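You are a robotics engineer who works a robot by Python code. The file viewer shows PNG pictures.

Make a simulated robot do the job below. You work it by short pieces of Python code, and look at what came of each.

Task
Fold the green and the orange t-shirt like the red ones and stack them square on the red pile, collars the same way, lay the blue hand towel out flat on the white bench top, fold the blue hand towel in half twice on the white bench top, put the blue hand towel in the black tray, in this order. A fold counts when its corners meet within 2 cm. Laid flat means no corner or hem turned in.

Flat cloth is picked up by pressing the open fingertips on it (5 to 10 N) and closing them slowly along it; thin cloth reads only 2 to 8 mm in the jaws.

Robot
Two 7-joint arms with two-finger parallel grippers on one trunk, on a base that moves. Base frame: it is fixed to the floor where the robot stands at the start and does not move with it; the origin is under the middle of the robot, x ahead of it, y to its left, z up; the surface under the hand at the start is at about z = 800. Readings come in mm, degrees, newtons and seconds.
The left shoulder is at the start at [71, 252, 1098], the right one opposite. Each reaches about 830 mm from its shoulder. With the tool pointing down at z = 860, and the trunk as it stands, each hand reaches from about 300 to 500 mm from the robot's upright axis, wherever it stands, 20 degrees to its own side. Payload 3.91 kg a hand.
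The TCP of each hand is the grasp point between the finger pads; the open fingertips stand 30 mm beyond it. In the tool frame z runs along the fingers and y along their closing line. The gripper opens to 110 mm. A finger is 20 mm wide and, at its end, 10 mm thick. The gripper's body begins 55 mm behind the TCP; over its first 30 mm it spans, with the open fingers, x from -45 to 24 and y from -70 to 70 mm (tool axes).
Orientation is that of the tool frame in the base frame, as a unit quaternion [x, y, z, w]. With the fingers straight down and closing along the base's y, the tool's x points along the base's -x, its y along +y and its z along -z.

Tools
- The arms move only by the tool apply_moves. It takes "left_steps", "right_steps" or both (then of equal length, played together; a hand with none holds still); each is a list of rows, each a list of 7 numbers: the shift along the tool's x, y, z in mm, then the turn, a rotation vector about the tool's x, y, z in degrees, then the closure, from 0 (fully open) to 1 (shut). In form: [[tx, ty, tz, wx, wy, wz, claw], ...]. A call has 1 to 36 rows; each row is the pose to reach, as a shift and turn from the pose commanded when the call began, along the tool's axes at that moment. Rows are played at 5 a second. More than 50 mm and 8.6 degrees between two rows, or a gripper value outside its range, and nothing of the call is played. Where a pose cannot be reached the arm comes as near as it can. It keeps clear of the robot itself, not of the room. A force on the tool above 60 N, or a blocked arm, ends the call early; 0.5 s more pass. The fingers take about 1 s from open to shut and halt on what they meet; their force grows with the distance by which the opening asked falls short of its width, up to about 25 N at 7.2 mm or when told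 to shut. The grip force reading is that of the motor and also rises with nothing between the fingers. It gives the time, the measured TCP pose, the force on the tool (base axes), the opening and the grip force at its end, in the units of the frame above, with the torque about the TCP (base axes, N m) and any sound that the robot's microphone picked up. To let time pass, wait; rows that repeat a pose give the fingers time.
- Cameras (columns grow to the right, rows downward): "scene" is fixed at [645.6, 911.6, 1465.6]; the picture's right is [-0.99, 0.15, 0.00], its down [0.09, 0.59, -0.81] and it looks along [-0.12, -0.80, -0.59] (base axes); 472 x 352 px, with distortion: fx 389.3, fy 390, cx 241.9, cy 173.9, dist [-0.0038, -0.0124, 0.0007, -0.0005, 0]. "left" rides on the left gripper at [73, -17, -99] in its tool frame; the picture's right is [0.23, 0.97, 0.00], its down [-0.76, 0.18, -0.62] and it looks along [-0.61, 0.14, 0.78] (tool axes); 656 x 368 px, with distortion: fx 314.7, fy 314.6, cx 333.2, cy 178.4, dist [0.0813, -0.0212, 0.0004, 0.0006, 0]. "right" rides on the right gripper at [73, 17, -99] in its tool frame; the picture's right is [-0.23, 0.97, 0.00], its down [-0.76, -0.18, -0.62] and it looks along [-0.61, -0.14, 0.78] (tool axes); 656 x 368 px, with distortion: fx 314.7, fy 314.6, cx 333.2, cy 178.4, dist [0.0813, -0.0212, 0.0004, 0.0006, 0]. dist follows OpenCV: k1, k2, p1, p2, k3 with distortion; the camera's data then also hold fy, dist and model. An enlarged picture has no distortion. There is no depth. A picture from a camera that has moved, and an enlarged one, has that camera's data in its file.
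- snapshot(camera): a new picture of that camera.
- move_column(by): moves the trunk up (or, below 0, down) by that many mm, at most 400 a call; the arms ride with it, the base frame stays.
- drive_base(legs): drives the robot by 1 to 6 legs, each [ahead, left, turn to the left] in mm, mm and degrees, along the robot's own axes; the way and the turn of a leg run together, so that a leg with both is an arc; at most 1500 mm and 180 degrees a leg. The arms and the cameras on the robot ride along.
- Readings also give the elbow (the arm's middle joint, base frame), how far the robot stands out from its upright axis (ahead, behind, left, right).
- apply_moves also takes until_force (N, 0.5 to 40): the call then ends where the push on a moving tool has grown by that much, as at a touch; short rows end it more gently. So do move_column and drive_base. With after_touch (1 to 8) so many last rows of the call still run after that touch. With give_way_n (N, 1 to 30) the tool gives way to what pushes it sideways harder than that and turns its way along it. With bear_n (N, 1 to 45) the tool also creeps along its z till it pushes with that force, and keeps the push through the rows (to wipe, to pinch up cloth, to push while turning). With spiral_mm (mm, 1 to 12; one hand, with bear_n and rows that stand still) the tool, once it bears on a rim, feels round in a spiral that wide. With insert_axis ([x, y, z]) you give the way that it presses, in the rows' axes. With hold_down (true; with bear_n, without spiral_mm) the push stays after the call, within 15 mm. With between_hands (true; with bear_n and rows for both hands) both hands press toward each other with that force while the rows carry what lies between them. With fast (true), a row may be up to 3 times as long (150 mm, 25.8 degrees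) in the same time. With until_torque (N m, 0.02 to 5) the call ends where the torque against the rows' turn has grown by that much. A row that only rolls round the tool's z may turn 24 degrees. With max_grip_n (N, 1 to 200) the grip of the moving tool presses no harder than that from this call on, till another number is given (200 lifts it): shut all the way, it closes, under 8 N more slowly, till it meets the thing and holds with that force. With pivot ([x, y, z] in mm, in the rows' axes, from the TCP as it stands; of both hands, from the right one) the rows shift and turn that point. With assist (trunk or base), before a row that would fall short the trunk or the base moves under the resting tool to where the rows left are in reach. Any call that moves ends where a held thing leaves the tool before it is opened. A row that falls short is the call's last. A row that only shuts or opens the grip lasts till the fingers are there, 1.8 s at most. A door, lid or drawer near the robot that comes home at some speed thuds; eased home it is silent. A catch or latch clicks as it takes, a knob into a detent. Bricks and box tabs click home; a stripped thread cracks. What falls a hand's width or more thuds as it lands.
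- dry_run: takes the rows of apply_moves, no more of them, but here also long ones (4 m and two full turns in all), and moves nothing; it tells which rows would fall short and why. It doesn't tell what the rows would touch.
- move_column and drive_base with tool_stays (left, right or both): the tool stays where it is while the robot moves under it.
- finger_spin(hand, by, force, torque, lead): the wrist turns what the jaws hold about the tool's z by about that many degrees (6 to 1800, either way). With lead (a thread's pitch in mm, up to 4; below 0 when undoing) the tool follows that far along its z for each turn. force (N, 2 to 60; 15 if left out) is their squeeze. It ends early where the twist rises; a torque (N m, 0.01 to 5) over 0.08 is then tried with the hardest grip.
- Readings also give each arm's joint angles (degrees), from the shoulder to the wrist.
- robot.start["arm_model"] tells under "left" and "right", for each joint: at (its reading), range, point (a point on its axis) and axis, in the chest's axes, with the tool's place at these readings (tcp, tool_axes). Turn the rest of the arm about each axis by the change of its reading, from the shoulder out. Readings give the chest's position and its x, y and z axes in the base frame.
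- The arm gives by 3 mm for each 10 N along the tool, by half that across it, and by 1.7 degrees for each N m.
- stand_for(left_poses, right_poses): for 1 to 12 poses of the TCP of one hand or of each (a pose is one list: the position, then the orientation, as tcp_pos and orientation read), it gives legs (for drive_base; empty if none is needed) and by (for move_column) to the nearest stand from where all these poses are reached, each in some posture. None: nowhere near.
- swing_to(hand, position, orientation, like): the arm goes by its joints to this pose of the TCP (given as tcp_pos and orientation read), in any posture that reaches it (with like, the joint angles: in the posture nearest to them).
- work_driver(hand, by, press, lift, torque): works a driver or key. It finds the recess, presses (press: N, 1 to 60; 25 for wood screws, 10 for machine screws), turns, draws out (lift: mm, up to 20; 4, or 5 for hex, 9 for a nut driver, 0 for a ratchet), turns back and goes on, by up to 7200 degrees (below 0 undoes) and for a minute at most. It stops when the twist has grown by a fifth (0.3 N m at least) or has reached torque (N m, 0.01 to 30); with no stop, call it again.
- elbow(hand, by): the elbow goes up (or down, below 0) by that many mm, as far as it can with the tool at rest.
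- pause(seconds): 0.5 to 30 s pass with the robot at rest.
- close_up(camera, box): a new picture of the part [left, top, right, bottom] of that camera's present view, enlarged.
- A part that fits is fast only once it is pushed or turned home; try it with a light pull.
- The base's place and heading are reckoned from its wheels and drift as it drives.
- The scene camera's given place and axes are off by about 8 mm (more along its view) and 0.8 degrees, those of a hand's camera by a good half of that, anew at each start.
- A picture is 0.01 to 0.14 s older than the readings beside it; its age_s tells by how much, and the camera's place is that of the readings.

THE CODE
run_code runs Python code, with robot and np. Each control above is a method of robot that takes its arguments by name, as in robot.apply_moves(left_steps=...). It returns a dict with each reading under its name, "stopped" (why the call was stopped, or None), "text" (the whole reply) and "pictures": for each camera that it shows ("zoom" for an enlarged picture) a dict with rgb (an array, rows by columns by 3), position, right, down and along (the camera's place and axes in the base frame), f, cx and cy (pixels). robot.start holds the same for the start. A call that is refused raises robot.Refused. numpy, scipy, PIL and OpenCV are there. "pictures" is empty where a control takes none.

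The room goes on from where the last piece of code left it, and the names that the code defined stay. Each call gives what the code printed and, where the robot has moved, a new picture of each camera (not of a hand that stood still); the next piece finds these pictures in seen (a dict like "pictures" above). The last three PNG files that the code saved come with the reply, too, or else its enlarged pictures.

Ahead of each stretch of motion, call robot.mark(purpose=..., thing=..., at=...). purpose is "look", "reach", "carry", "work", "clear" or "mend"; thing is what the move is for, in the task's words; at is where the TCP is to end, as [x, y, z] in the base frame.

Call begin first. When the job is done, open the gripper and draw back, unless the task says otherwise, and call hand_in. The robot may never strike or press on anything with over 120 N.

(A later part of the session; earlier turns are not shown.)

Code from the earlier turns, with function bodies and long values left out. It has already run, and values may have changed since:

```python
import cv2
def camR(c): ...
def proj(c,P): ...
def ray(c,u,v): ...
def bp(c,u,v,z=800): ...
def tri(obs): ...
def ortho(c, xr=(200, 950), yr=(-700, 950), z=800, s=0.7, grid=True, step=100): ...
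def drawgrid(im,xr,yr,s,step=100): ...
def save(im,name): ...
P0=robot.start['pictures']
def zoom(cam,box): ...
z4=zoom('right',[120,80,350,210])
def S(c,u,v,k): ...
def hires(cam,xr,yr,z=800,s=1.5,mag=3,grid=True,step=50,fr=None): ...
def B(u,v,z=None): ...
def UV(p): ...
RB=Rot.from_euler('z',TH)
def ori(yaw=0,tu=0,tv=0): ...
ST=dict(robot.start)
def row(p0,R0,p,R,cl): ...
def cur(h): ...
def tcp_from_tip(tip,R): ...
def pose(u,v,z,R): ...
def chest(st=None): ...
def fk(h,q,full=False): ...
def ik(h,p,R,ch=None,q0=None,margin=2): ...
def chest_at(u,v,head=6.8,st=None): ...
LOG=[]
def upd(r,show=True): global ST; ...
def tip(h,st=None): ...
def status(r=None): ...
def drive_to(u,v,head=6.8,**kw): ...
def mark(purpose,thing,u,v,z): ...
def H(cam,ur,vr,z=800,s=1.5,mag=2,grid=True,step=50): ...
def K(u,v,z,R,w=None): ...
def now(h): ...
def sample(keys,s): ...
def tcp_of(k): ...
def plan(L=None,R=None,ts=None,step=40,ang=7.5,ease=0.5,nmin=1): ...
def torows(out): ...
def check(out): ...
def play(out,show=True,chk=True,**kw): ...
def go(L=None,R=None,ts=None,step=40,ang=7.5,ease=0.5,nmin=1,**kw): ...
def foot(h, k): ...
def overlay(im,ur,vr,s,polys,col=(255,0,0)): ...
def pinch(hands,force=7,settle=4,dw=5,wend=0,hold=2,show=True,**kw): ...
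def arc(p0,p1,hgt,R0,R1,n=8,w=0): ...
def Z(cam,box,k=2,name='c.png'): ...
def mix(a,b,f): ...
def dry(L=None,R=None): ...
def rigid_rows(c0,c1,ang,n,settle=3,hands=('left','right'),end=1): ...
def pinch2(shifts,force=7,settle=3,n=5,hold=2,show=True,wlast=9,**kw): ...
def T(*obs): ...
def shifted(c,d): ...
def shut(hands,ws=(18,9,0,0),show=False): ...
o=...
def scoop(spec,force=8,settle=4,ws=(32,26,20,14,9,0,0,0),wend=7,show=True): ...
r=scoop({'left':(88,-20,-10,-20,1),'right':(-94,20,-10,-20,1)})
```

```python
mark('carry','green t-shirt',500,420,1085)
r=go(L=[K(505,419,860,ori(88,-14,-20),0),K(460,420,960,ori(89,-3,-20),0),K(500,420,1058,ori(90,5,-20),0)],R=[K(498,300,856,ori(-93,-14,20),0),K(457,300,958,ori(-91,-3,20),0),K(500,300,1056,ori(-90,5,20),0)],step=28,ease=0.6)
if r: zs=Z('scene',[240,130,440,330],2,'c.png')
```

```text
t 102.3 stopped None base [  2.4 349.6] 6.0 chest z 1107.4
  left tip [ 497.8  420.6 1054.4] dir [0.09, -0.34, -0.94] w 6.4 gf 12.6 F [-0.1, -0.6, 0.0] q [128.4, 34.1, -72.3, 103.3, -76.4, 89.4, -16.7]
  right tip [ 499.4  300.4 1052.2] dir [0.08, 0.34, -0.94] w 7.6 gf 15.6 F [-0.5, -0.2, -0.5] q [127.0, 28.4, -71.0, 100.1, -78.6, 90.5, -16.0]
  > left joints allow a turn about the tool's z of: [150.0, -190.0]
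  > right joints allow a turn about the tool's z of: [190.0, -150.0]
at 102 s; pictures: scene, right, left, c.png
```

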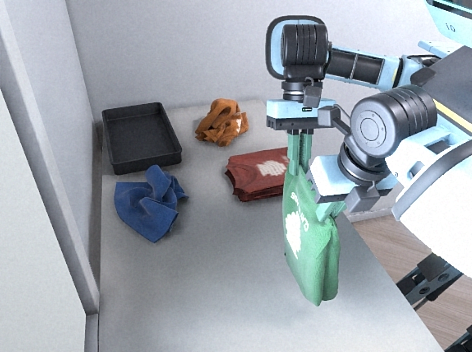

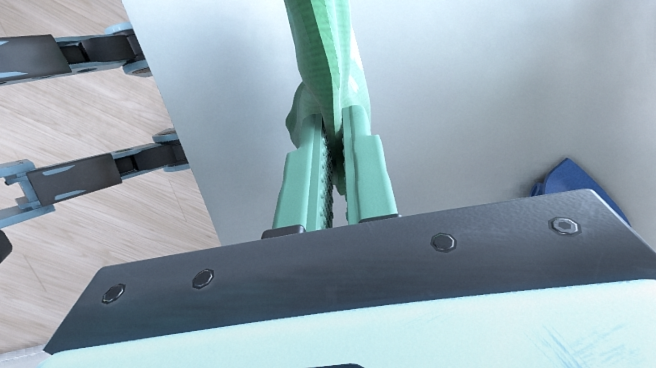

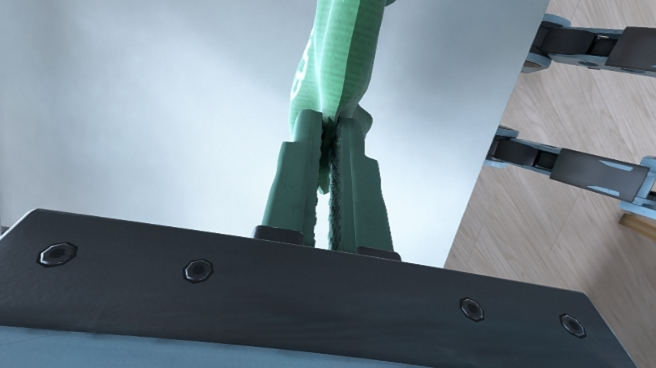

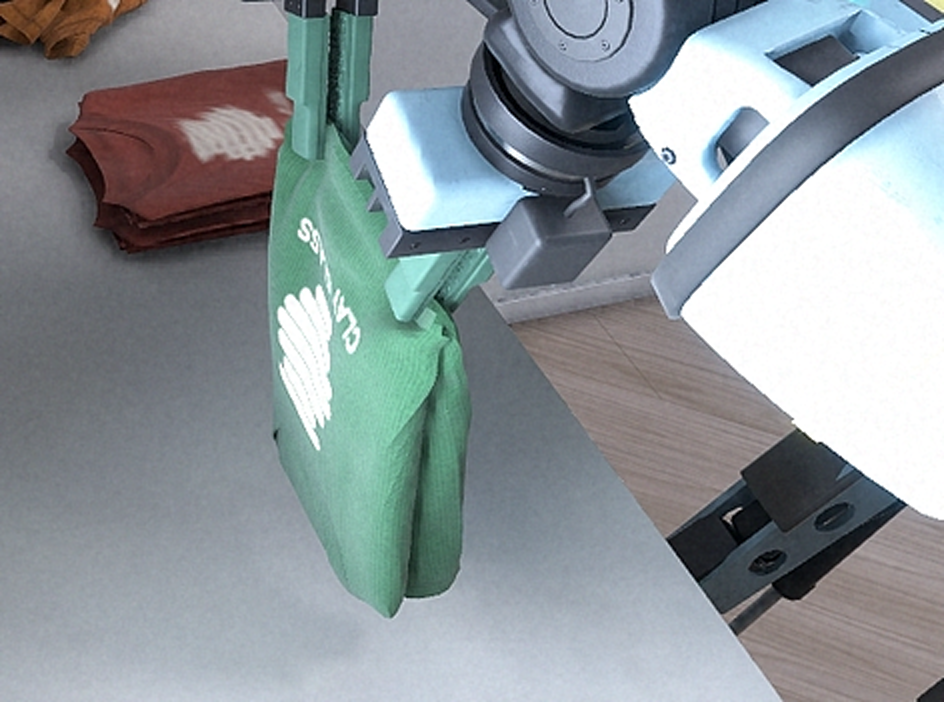

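```python
def bpv(c,u,v,vv):
    r=UV(ray(c,u,v)); p=UV(c['position']); t=(vv-p[1])/r[1]; return p+t*r
def bpu(c,u,v,uu):
    r=UV(ray(c,u,v)); p=UV(c['position']); t=(uu-p[0])/r[0]; return p+t*r
print('shoulder',bpv(*S(zs,390,617,2),458),'hem',bpv(*S(zs,445,595,2),458),'collar',bpv(*S(zs,274,436,2),370),'top corner',bpv(*S(zs,442,333,2),458))
Z('scene',[270,240,360,320],2,'a.png')
```

```text
shoulder [509.3 458.  864.6] hem [479.8 458.  872.1] collar [543.1 370.  915.2] top corner [ 510.   458.  1063.3]
at 104 s; pictures: a.png
```

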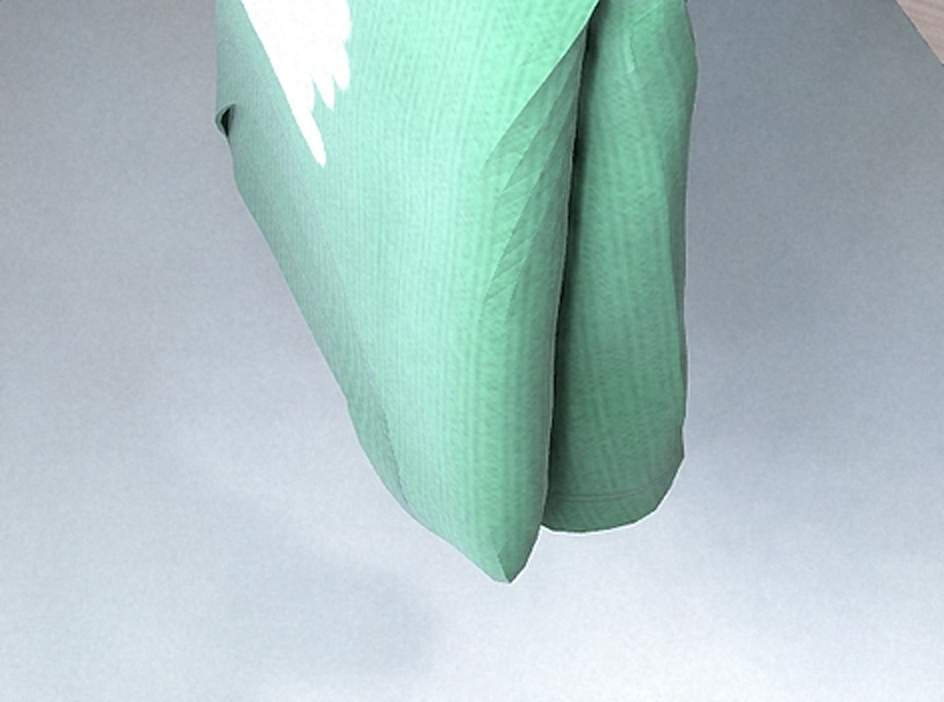

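```python
print(ST['stands out'],UV(ST['right_elbow'])-[0,349.6,0],UV(ST['left_elbow'])-[0,349.6,0])
print('wall',UV(bp(P0['right'],46,72,800)),UV(bp(P0['scene'],262,99,800)))
for r_ in LOG[-30:]: print(r_['stands out'],UV(r_['right_elbow'])[1]-349.6,end='; ')
def emu(ks,du,dv): return [(k[0]+[du,dv,0],k[1],k[2]) for k in ks]
for bu,bv in ((-100,40),(-100,60)):
    L=[K(570,45,1075,ori(90,10,-20),0),K(520,45,1020,ori(90,15,-20),0),K(350,45,852,ori(90,38,-20),0),K(310,45,865,ori(90,25,-20),0)]
    R_=[K(570,-75,1075,ori(-90,10,20),0),K(520,-75,1020,ori(-90,15,20),0),K(350,-75,852,ori(-90,38,20),0),K(310,-75,865,ori(-90,25,20),0)]
    print('\n',dry(L=emu(L,2.4-bu,349.6-bv),R=emu(R_,2.4-bu,349.6-bv))[:400])
```

```text
[540.0, 300.0, 480.0, 460.0] [ 373.9 -389.3 1144.9] [ 367.8  412.2 1149. ]
wall [ 297.4 -522.3  800. ] [ 304.5 -503.4  800. ]
[430.0, 300.0, 530.0, 510.0] -442.38578660988253; [480.0, 300.0, 540.0, 500.0] -442.1680860907654; [480.0, 300.0, 540.0, 500.0] -447.51475188037625; [480.0, 300.0, 540.0, 500.0] -446.19294890551123; [480.0, 300.0, 540.0, 510.0] -447.93480496444613; [660.0, 300.0, 440.0, 480.0] -414.2200215513172; [630.0, 300.0, 460.0, 490.0] -431.5460487985252; [750.0, 300.0, 350.0, 430.0] -368.1768659775051; [760.0, 300.0, 310.0, 440.0] -372.8666707464331; [740.0, 300.0, 340.0, 450.0] -383.39129121952834; [520.0, 300.0, 540.0, 520.0] -463.6120715016964; [510.0, 300.0, 540.0, 530.0] -465.6052695385747; [530.0, 300.0, 530.0, 440.0] -378.7370076410923; [530.0, 300.0, 520.0, 430.0] -378.13314740272915; [670.0, 300.0, 370.0, 310.0] -215.23380329093735; [740.0, 300.0, 340.0, 330.0] -260.8408021085222; [740.0, 300.0, 340.0, 330.0] -258.4549912445668; [720.0, 300.0, 360.0, 350.0] -282.44923535025305; [770.0, 300.0, 380.0, 360.0] -287.6627112242294; [450.0,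 300.0, 510.0, 500.0] -439.82694316963284; [420.0, 300.0, 530.0, 480.0] -420.08146359964314; [420.0, 300.0, 530.0, 480.0] -423.9766440560883; [420.0, 300.0, 530.0, 480.0] -424.17630297654125; [420.0, 300.0, 530.0, 480.0] -423.37735719389053; [410.0, 300.0, 540.0, 490.0] -430.52320129492387; [420.0, 300.0, 540.0, 490.0] -432.8716112367216; [640.0, 300.0, 450.0, 440.0] -371.8664382176613; [630.0, 300.0, 460.0, 430.0] -367.22963423105307; [650.0, 300.0, 440.0, 420.0] -351.54804622363497; [540.0, 300.0, 480.0, 460.0] -389.25436109352233; 
 every row is in reach

 every row is in reach
at 104 s; pictures: scene
```

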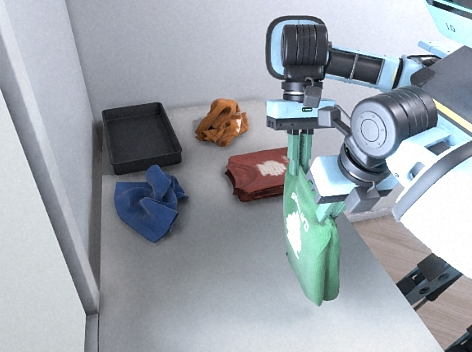

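```python
mark('carry','green t-shirt',585,45,1105)
r=go(L=[K(685,340,1078,ori(90,12,-20),0)],R=[K(685,220,1076,ori(-90,12,20),0)],step=28,ease=1,show=False)
if r:
    r=drive_to(-100,65)
    zs=Z('scene',[190,70,350,230],2,'c.png')
    save(H('left',(280,680),(-150,250),s=2,step=20,mag=2,z=828),'a.png'); save(H('right',(280,680),(-280,120),s=2,step=20,mag=2,z=828),'b.png')
```

```text
leg [-100.4 -285.3    0.8]
t 110.5 stopped None base [-97.5  63.7] 7.3 chest z 1107.5
  left tip [ 582.7   69.5 1077.5] dir [0.21, -0.33, -0.92] w 6.4 gf 12.7 F [-0.3, -0.3, -0.2] q [133.1, 2.2, -76.5, 41.0, -84.6, 87.1, -48.3]
  right tip [ 584.7  -49.1 1075.9] dir [0.2, 0.35, -0.92] w 7.6 gf 15.3 F [-0.1, -0.2, -0.3] q [129.5, 19.6, -71.4, 54.3, -85.7, 91.3, -53.8]
at 111 s; pictures: scene, right, left, c.png, a.png, b.png
```

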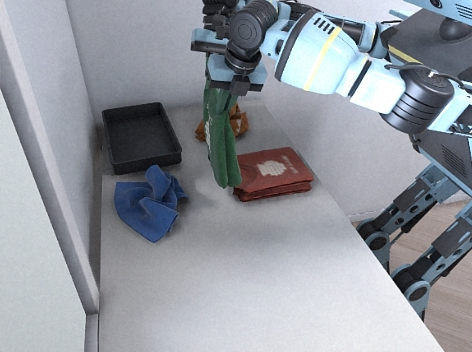

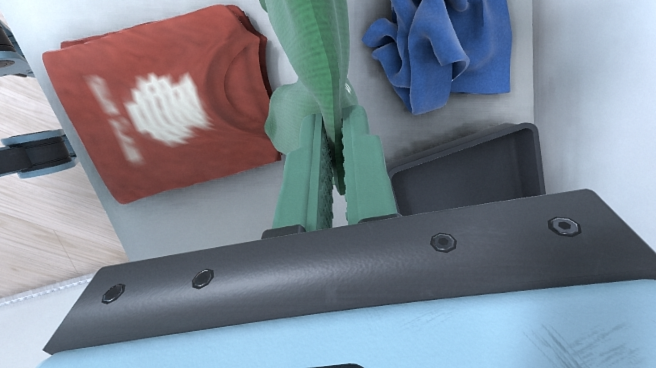

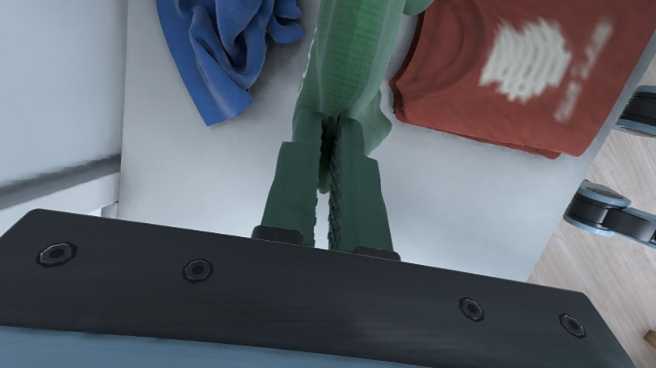

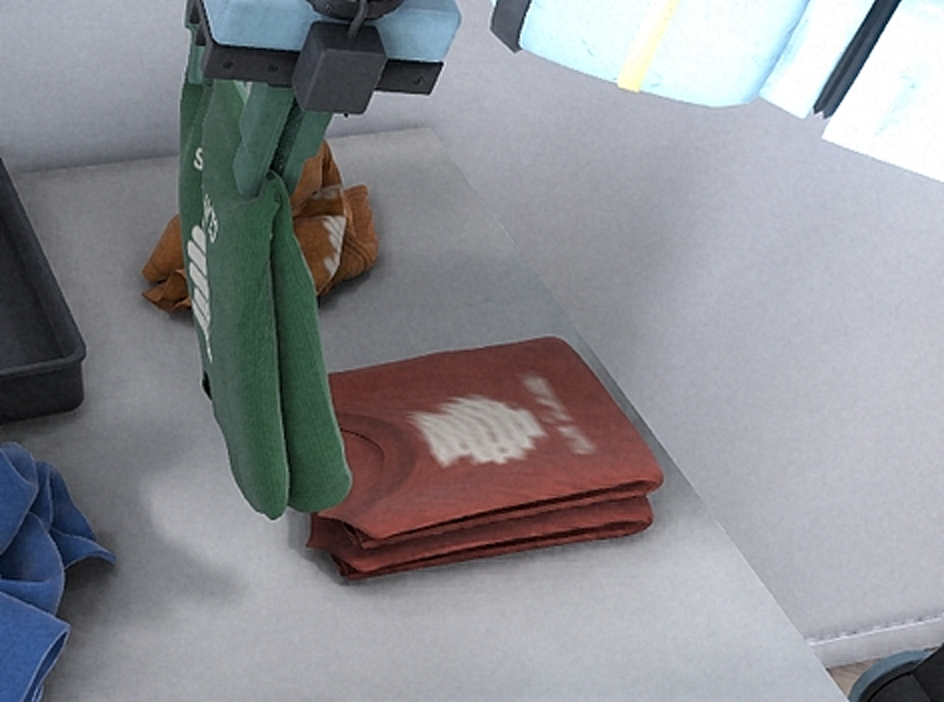

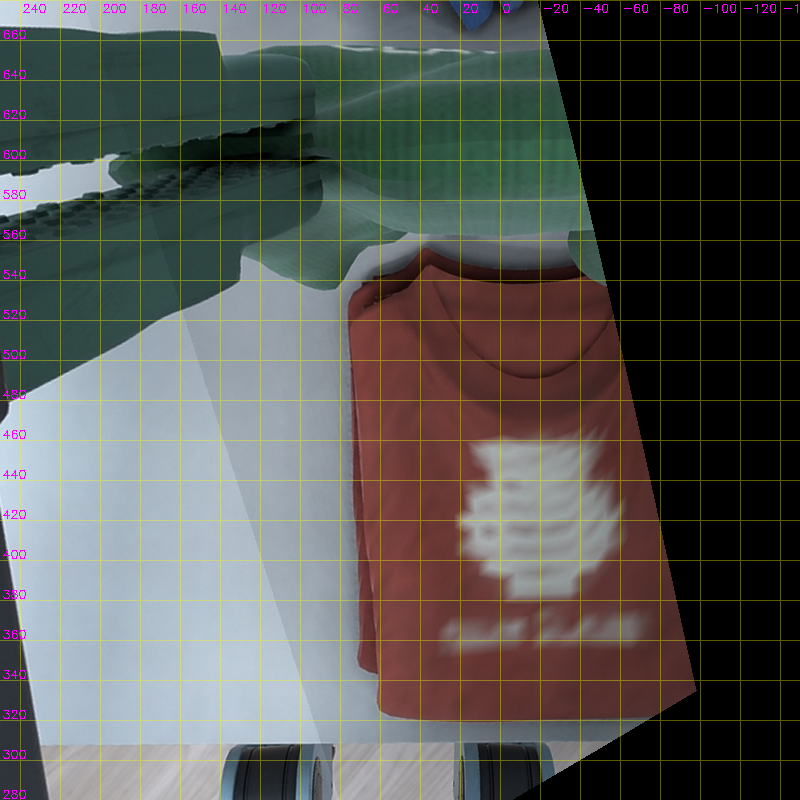

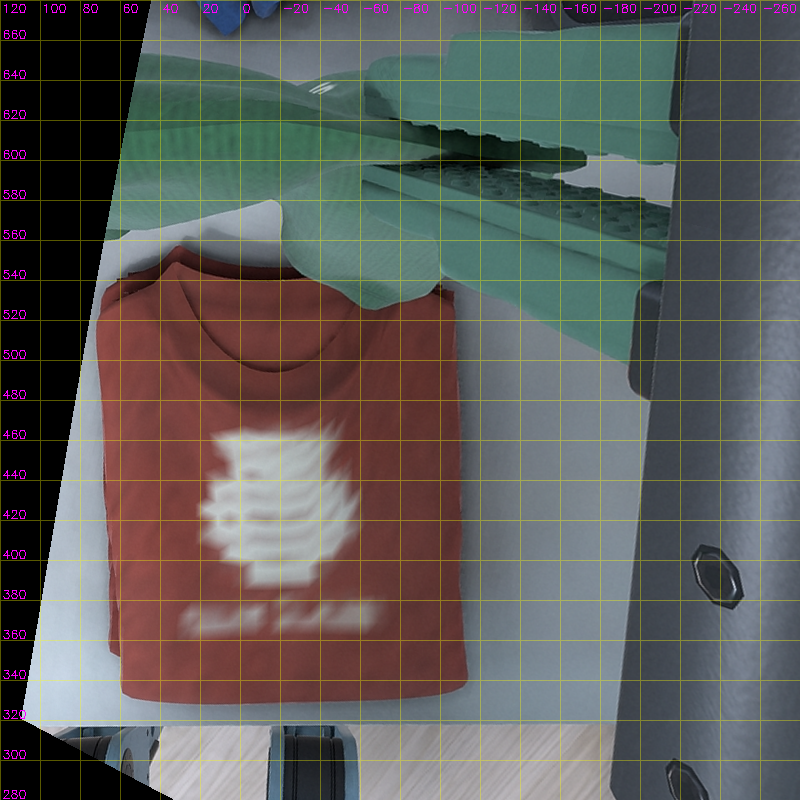

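```python
def pair(u,v,z,t,half=59.5,yaw=2,w=0,lean=20,dz=2):
    a=np.radians(yaw)
    return (K(u-half*np.sin(a),v+half*np.cos(a),z+dz,ori(90+yaw,t,-lean),w),K(u+half*np.sin(a),v-half*np.cos(a),z,ori(-90+yaw,t,lean),w))
def gopair(ps,**kw): return go(L=[p[0] for p in ps],R=[p[1] for p in ps],**kw)
mark('carry','green t-shirt: onto the red pile',340,35,880)
r=gopair([pair(590,-17,1052,12),pair(562,-18,1020,15),pair(490,-20,968,22)],step=16,ease=0.5)
zs=Z('scene',[190,110,330,220],2,'c.png')
```

```text
t 114.5 stopped None base [-97.6  63.6] 7.3 chest z 1107.5
  left tip [488.3  39.8 969.7] dir [0.37, -0.34, -0.87] w 6.4 gf 12.2 F [-0.1, -0.1, -0.2] q [123.6, 18.4, -84.0, 92.5, -102.2, 71.6, -12.1]
  right tip [491.8 -78.9 968.2] dir [0.36, 0.33, -0.87] w 7.6 gf 14.5 F [-0.2, 0.0, -0.3] q [115.3, 44.3, -73.2, 104.0, -98.6, 75.7, -32.3]
  > left joints allow a turn about the tool's z of: [160.0, -190.0]
  > right joints allow a turn about the tool's z of: [220.0, -140.0]
at 114 s; pictures: scene, right, left, c.png
```

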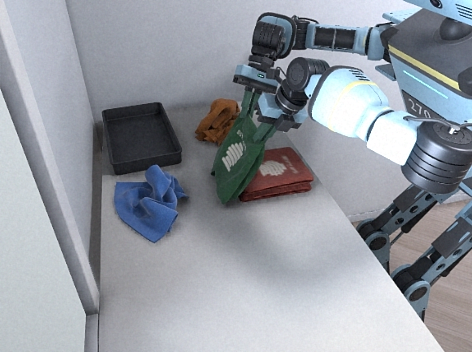

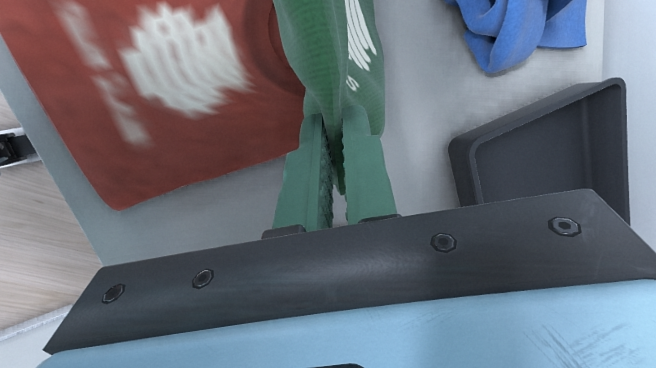

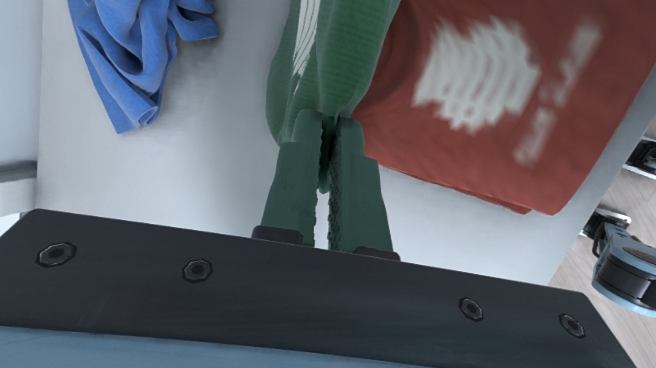

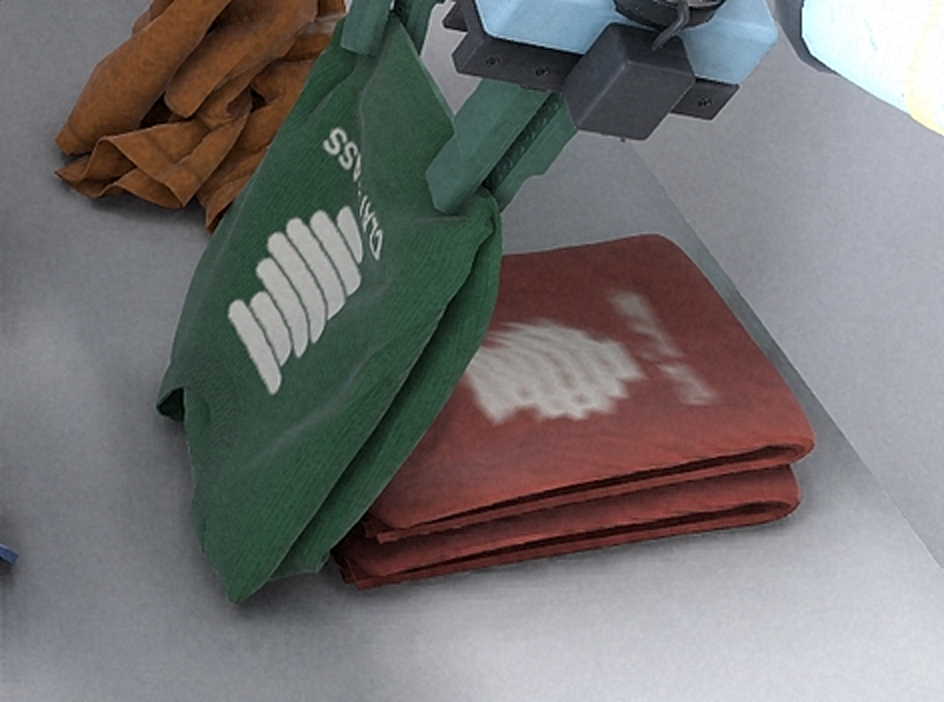

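```python
print(UV(bp(*S(zs,237,600,2),808)))
r=gopair([pair(440,-22,950,27),pair(385,-24,915,32)],step=14,ease=0.5)
zs=Z('scene',[200,110,340,220],2,'c.png')
```

```text
[594.5  78.  808. ]
t 117.6 stopped None base [-97.6  63.6] 7.3 chest z 1106.5
  left tip [382.2  36.  917.4] dir [0.51, -0.33, -0.79] w 6.4 gf 12.0 F [-0.3, 0.1, -0.5] q [120.8, 21.6, -91.6, 121.6, -125.4, 74.9, 16.2]
  right tip [387.5 -83.6 914. ] dir [0.52, 0.32, -0.79] w 7.6 gf 14.5 F [-0.2, -0.3, -0.2] q [106.8, 57.1, -77.2, 135.6, -121.9, 70.4, -10.5]
  > left joints allow a turn about the tool's z of: [230.0, -200.0]
  > right joints allow a turn about the tool's z of: [220.0, -170.0]
at 118 s; pictures: scene, right, left, c.png
```

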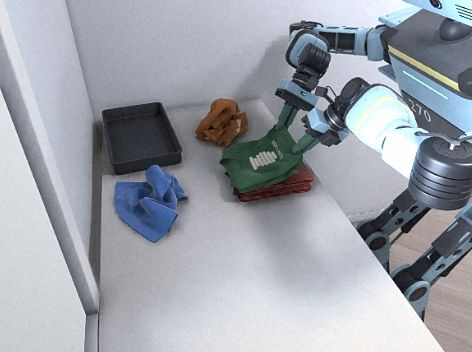

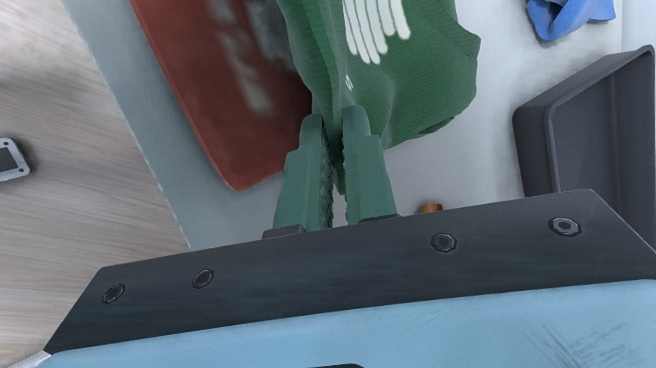

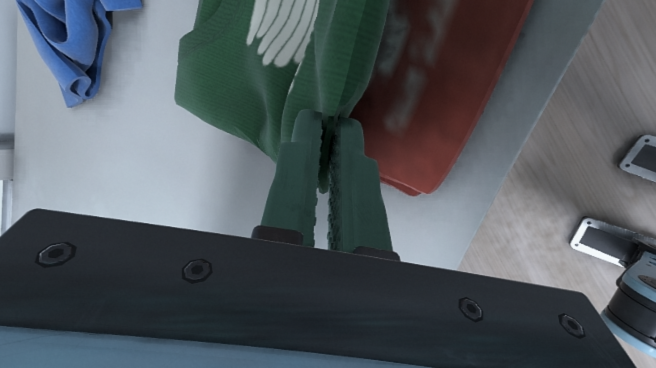

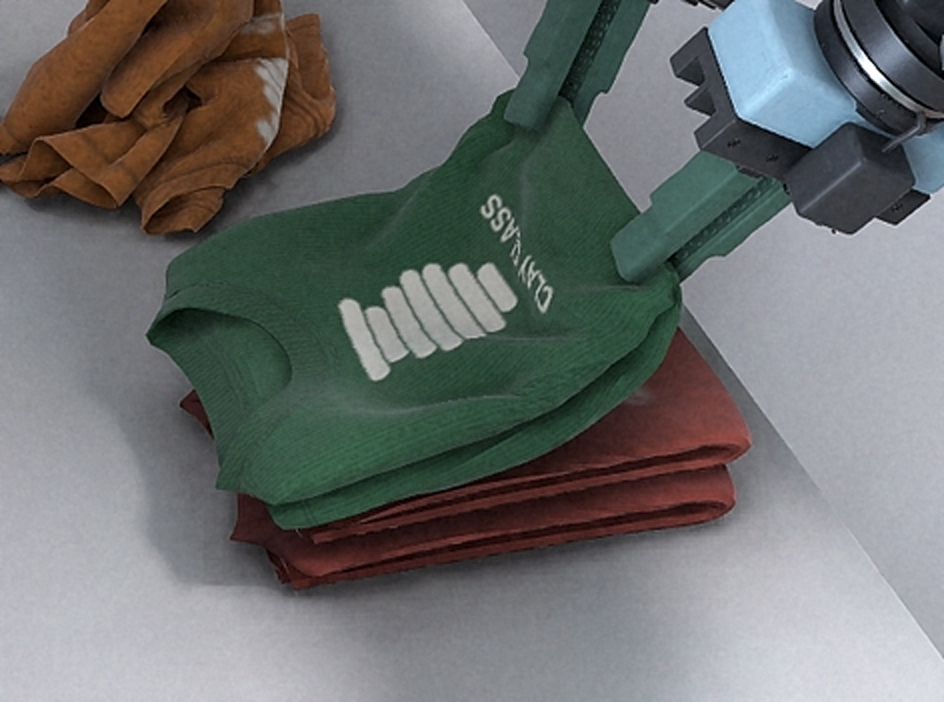

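```python
print(ST['stands out'])
r=gopair([pair(360,-25,885,33),pair(341,-26,852,33)],step=12,ease=0.7)
if r:
    print(ST['stands out'])
    zs=Z('scene',[200,110,340,220],2,'c.png')
    save(H('left',(280,620),(-100,140),s=2.5,step=20,mag=1,z=850),'a.png'); save(H('right',(280,620),(-180,60),s=2.5,step=20,mag=1,z=850),'b.png')
```

```text
[500.0, 300.0, 400.0, 580.0]
t 119.8 stopped None base [-97.6  63.6] 7.3 chest z 1108.0
  left tip [340.4  33.1 855.9] dir [0.54, -0.32, -0.78] w 7.2 gf 13.4 F [1.9, -0.1, 6.2] q [113.1, 19.2, -98.2, 127.5, -140.4, 79.0, 26.2]
  right tip [342.8 -85.1 853.4] dir [0.53, 0.33, -0.78] w 8.0 gf 15.6 F [0.4, -0.1, 2.9] q [97.2, 60.1, -83.0, 142.8, -138.5, 67.7, -3.6]
  > left joints allow a turn about the tool's z of: [190.0, -190.0]
  > right joints allow a turn about the tool's z of: [240.0, -210.0]
[460.0, 300.0, 400.0, 590.0]
at 120 s; pictures: scene, right, left, c.png, a.png, b.png
```

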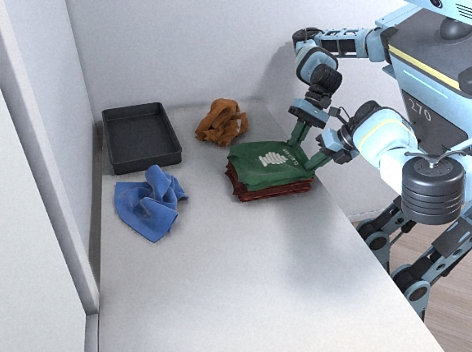

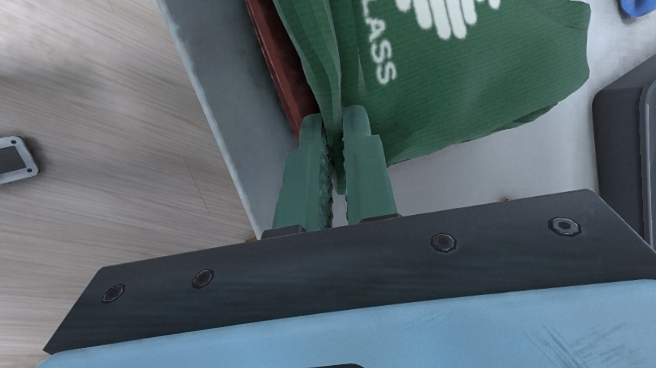

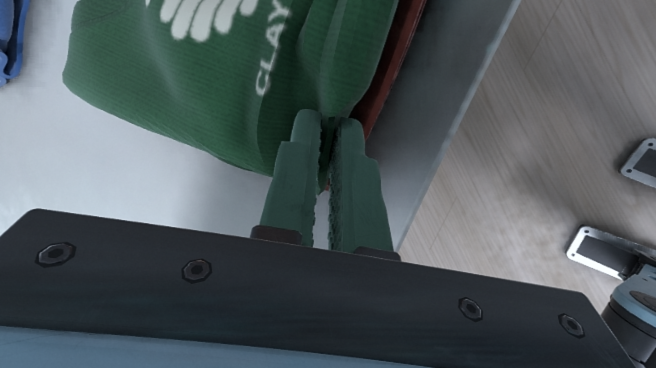

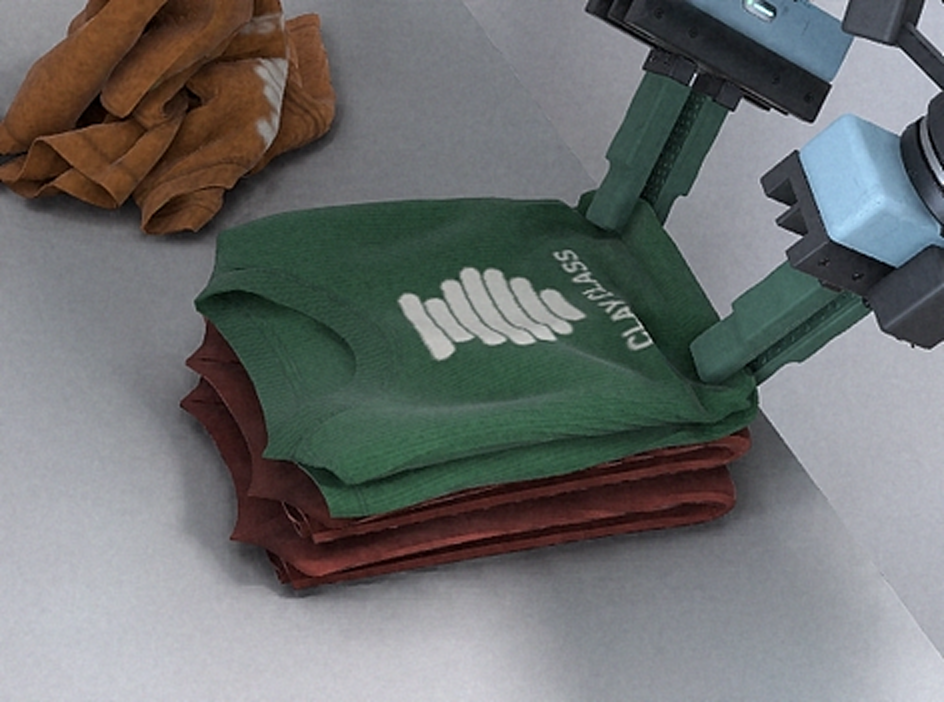

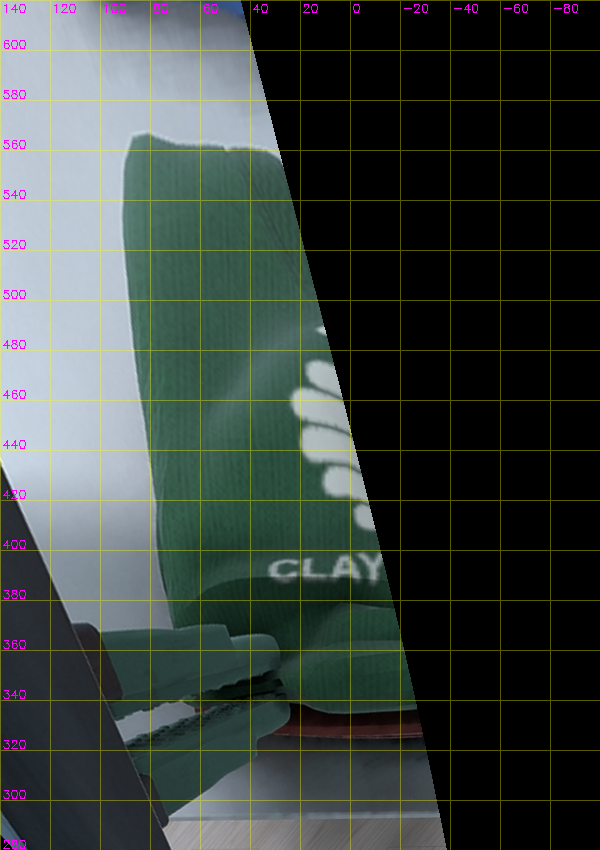

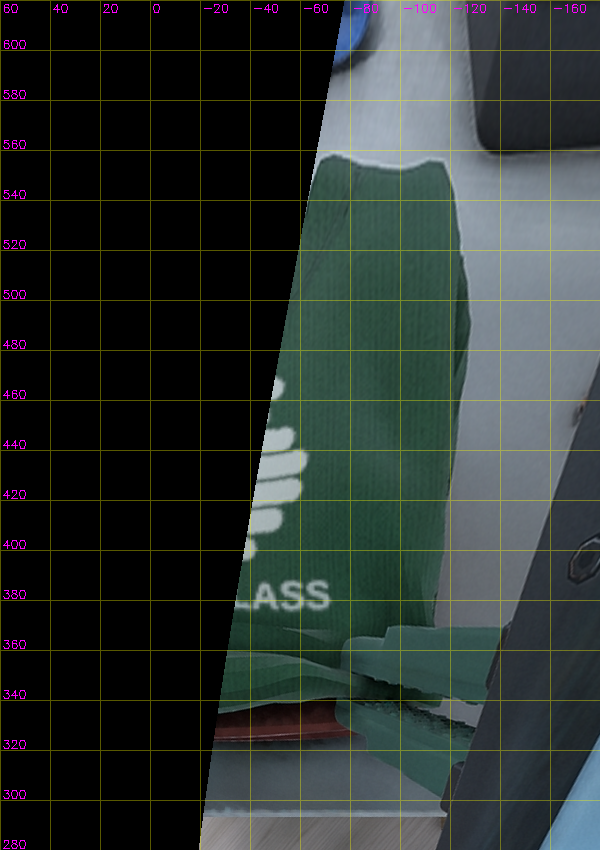

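```python
zw=Z('scene',[330,195,400,245],2,'a.png')
print(UV(ST['right_elbow']))
cr=robot.snapshot(camera='right')['pictures']['right']; Z('right',[0,300,110,368],1,'b.png')
```

```text
[ 156.8 -457.8 1027.1]
at 120 s; pictures: a.png, b.png
```

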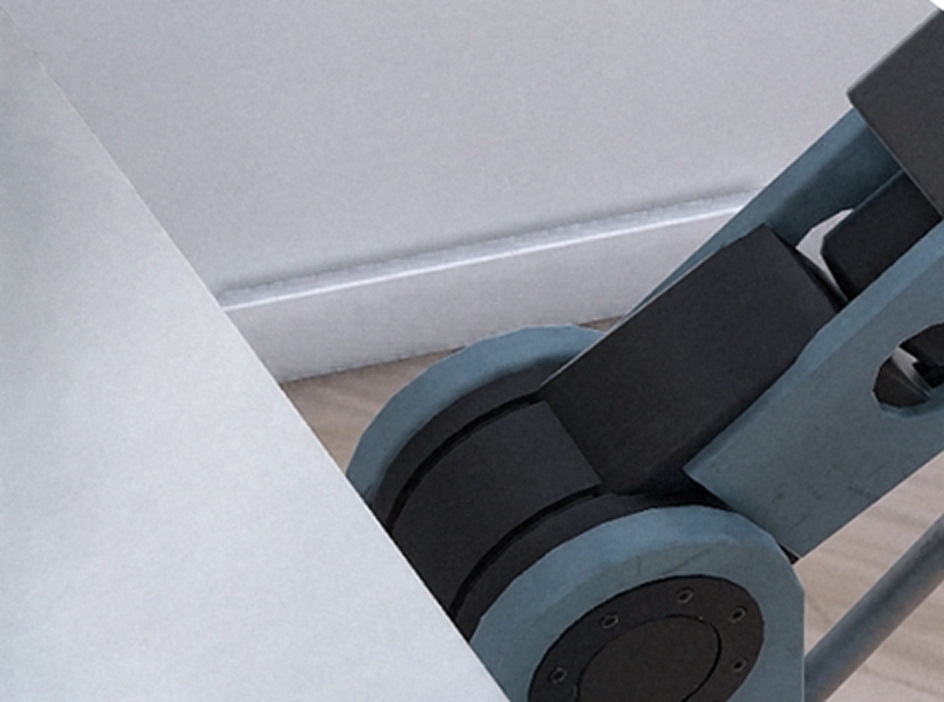

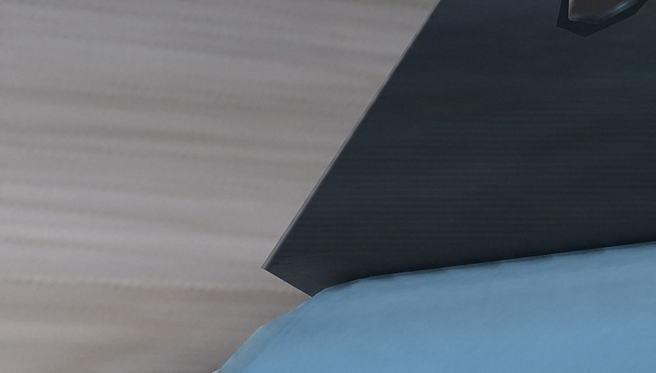

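```python
print(UV(bp(*S(zw,283,385,2),0)),UV(bp(*S(zw,610,321,2),0)))
print(UV(bp(cr,48,354,0)),UV(bp(cr,20,364,0)))
```

```text
[-231.3 -511.6    0. ] [-379.2 -510.6    0. ]
[-174.9 -517.3   -0. ] [-225.1 -507.4    0. ]
at 120 s; pictures: none, as the robot has not moved
```

```python
def elbows(h,ks):
    q=ST[h+'_joint angles']; cp,cR=chest(); out=[]
    for k in ks:
        q,e1,e2=ik(h,tcp_of(k),k[1],None,q,margin=0.1); out.append(list(UV(cp+cR@fk(h,q,True)[2][3]).round())+[e1])
    return np.array(out)
ps=[pair(341,-26,860,31,w=22),pair(331,-25,868,26,w=22),pair(319,-24,882,20,w=22),pair(311,-22,902,13,w=22),pair(318,-15,935,6,w=22)]
print(elbows('right',[p[1] for p in ps]))
mark('clear','green t-shirt: let go on the pile',315,40,965)
r=play({'left':[p[0] for p in ps],'right':[p[1] for p in ps]})
print(ST['stands out'],UV(ST['right_elbow']))
zs=Z('scene',[200,110,340,220],2,'c.png')
```

```text
[[ 160. -457. 1036.    0.]
 [ 164. -457. 1045.    0.]
 [ 169. -455. 1057.    0.]
 [ 177. -450. 1071.    0.]
 [ 197. -435. 1082.    0.]]
t 121.2 stopped None base [-97.6  63.6] 7.3 chest z 1108.3
  left tip [315.5  45.2 935.3] dir [0.09, -0.34, -0.94] w 22.0 gf 0.0 F [0.3, -0.2, -0.1] q [120.1, 23.5, -82.4, 117.8, -93.2, 77.1, 6.2]
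  right tip [320.1 -74.3 934.2] dir [0.1, 0.34, -0.93] w 21.6 gf 0.2 F [-0.1, -0.2, 0.0] q [113.3, 53.9, -74.1, 129.7, -87.2, 79.8, -15.7]
  > left joints allow a turn about the tool's z of: [170.0, -160.0]
  > right joints allow a turn about the tool's z of: [180.0, -150.0]
[460.0, 300.0, 420.0, 570.0] [ 196.9 -435.3 1080.9]
at 121 s; pictures: scene, right, left, c.png
```

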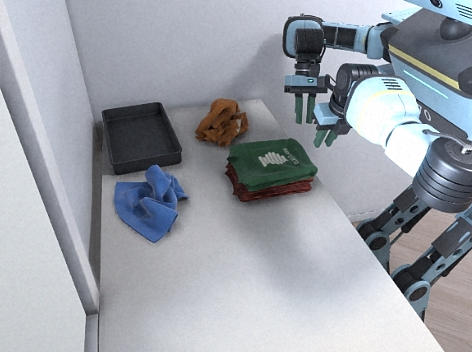

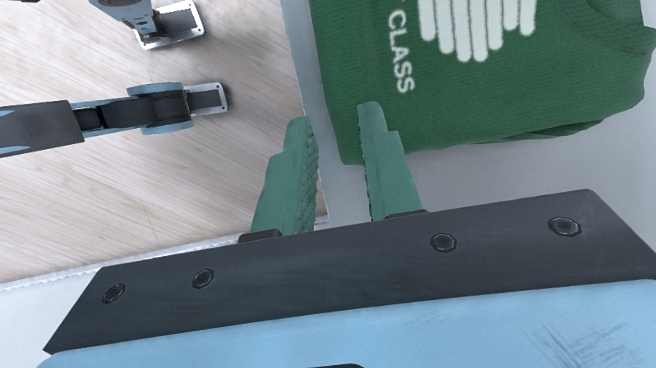

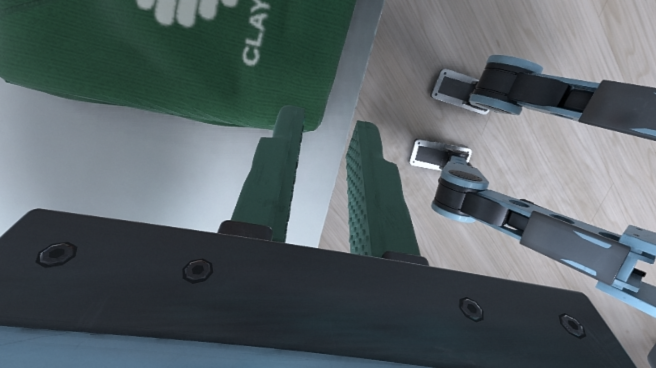

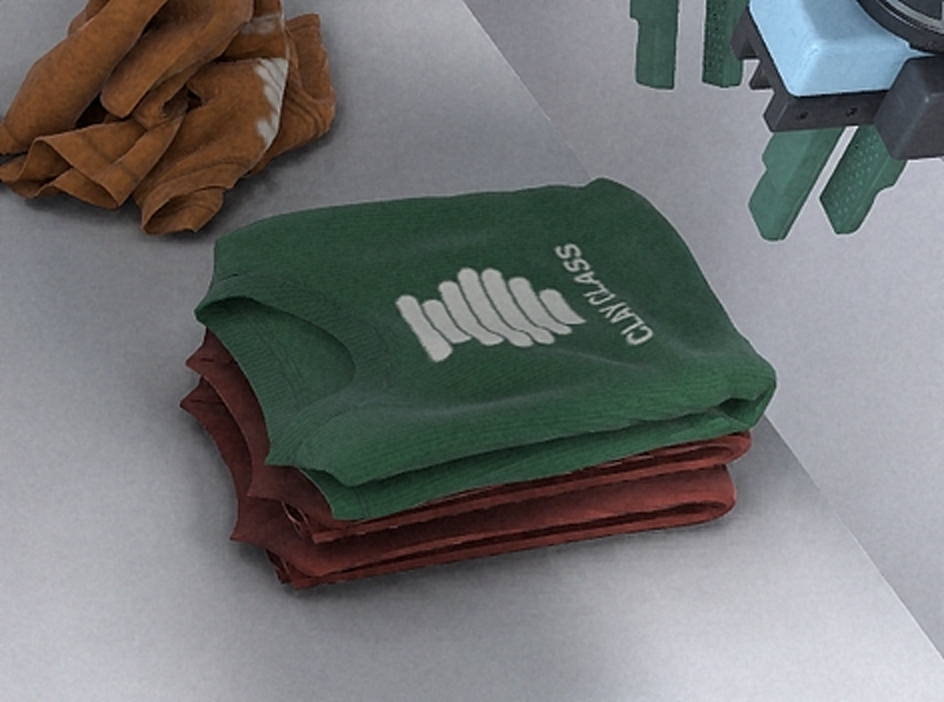

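```python
zo=Z('scene',[185,92,260,150],2,'a.png')
save(cv2.resize(cv2.convertScaleAbs(zo['rgb'],alpha=1.7),None,fx=2.2,fy=2.2,interpolation=cv2.INTER_CUBIC),'a.png')
save(cv2.resize(cv2.convertScaleAbs(z4['rgb'],alpha=1.7),None,fx=1.8,fy=1.8,interpolation=cv2.INTER_CUBIC),'b.png')
```

```text
at 121 s; pictures: a.png, b.png
```

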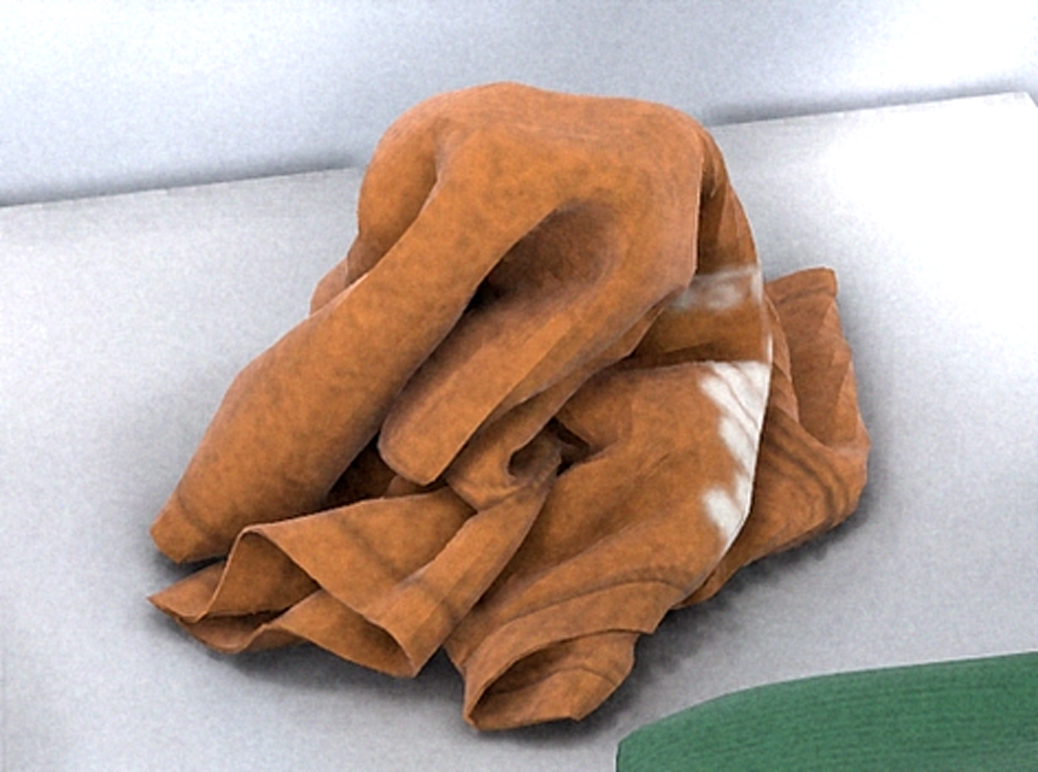

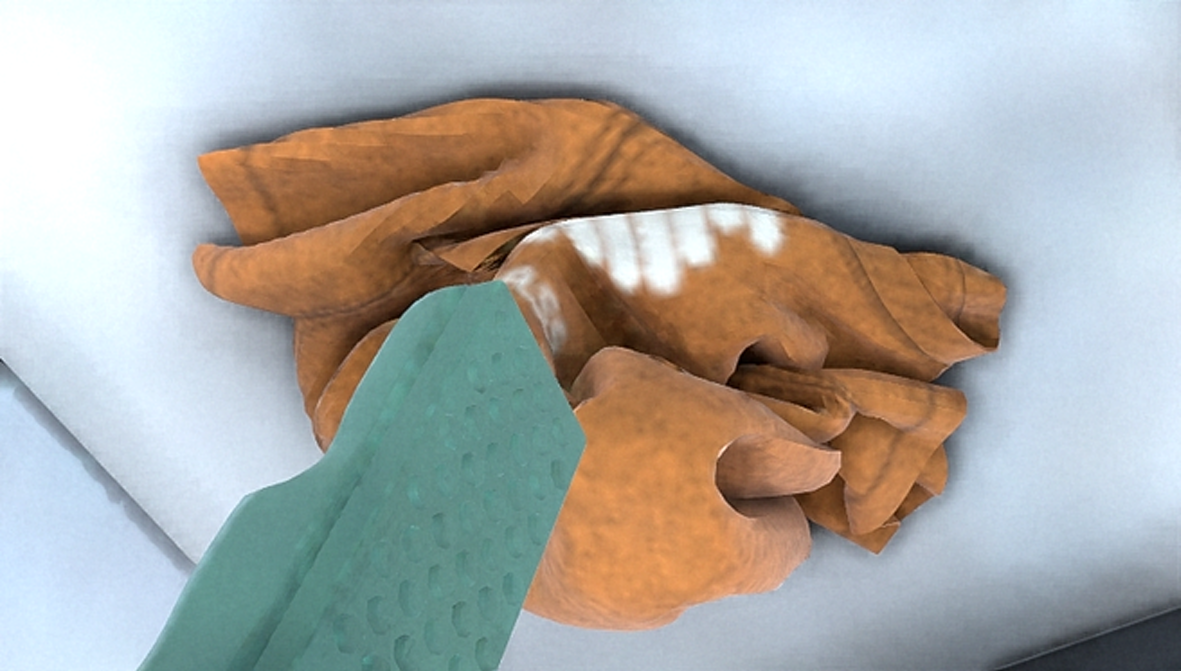

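```python
ks=[K(430,-130,965,ori(-90,5,10),30),K(545,-215,945,ori(-90,5,0),40)]
print(elbows('right',ks))
mark('reach','orange t-shirt: shoulder',545,-215,975)
r=go(R=ks,step=40,ease=0.7)
print(ST['stands out'],UV(ST['right_elbow']))
def ZB(cam,box,k=2,name='c.png',gain=1.6):
    zc=zoom(cam,box); save(cv2.resize(cv2.convertScaleAbs(zc['rgb'],alpha=gain),None,fx=k,fy=k,interpolation=cv2.INTER_CUBIC),name); return zc
zr=ZB('right',[130,0,560,242],2,'a.png',1.4)
```

```text
[[ 227. -406. 1110.    0.]
 [ 258. -363. 1122.    0.]]
t 123.7 stopped None base [-97.6  63.6] 7.3 chest z 1108.2
  left tip [315.7  44.4 935. ] dir [0.1, -0.34, -0.93] w 22.0 gf 0.1 F [-0.2, -0.1, -0.1] q [120.1, 23.3, -82.5, 117.8, -93.3, 77.1, 6.4]
  right tip [ 545.  -214.7  945.6] dir [0.09, 0.0, -1.0] w 38.8 gf 0.1 F [-0.5, -0.3, 0.0] q [121.7, 37.5, -81.0, 71.6, -94.8, 95.8, -55.8]
  > right joints allow a turn about the tool's z of: [230.0, -110.0]
[690.0, 300.0, 420.0, 500.0] [ 258.9 -362.3 1111.8]
at 124 s; pictures: scene, right, a.png
```

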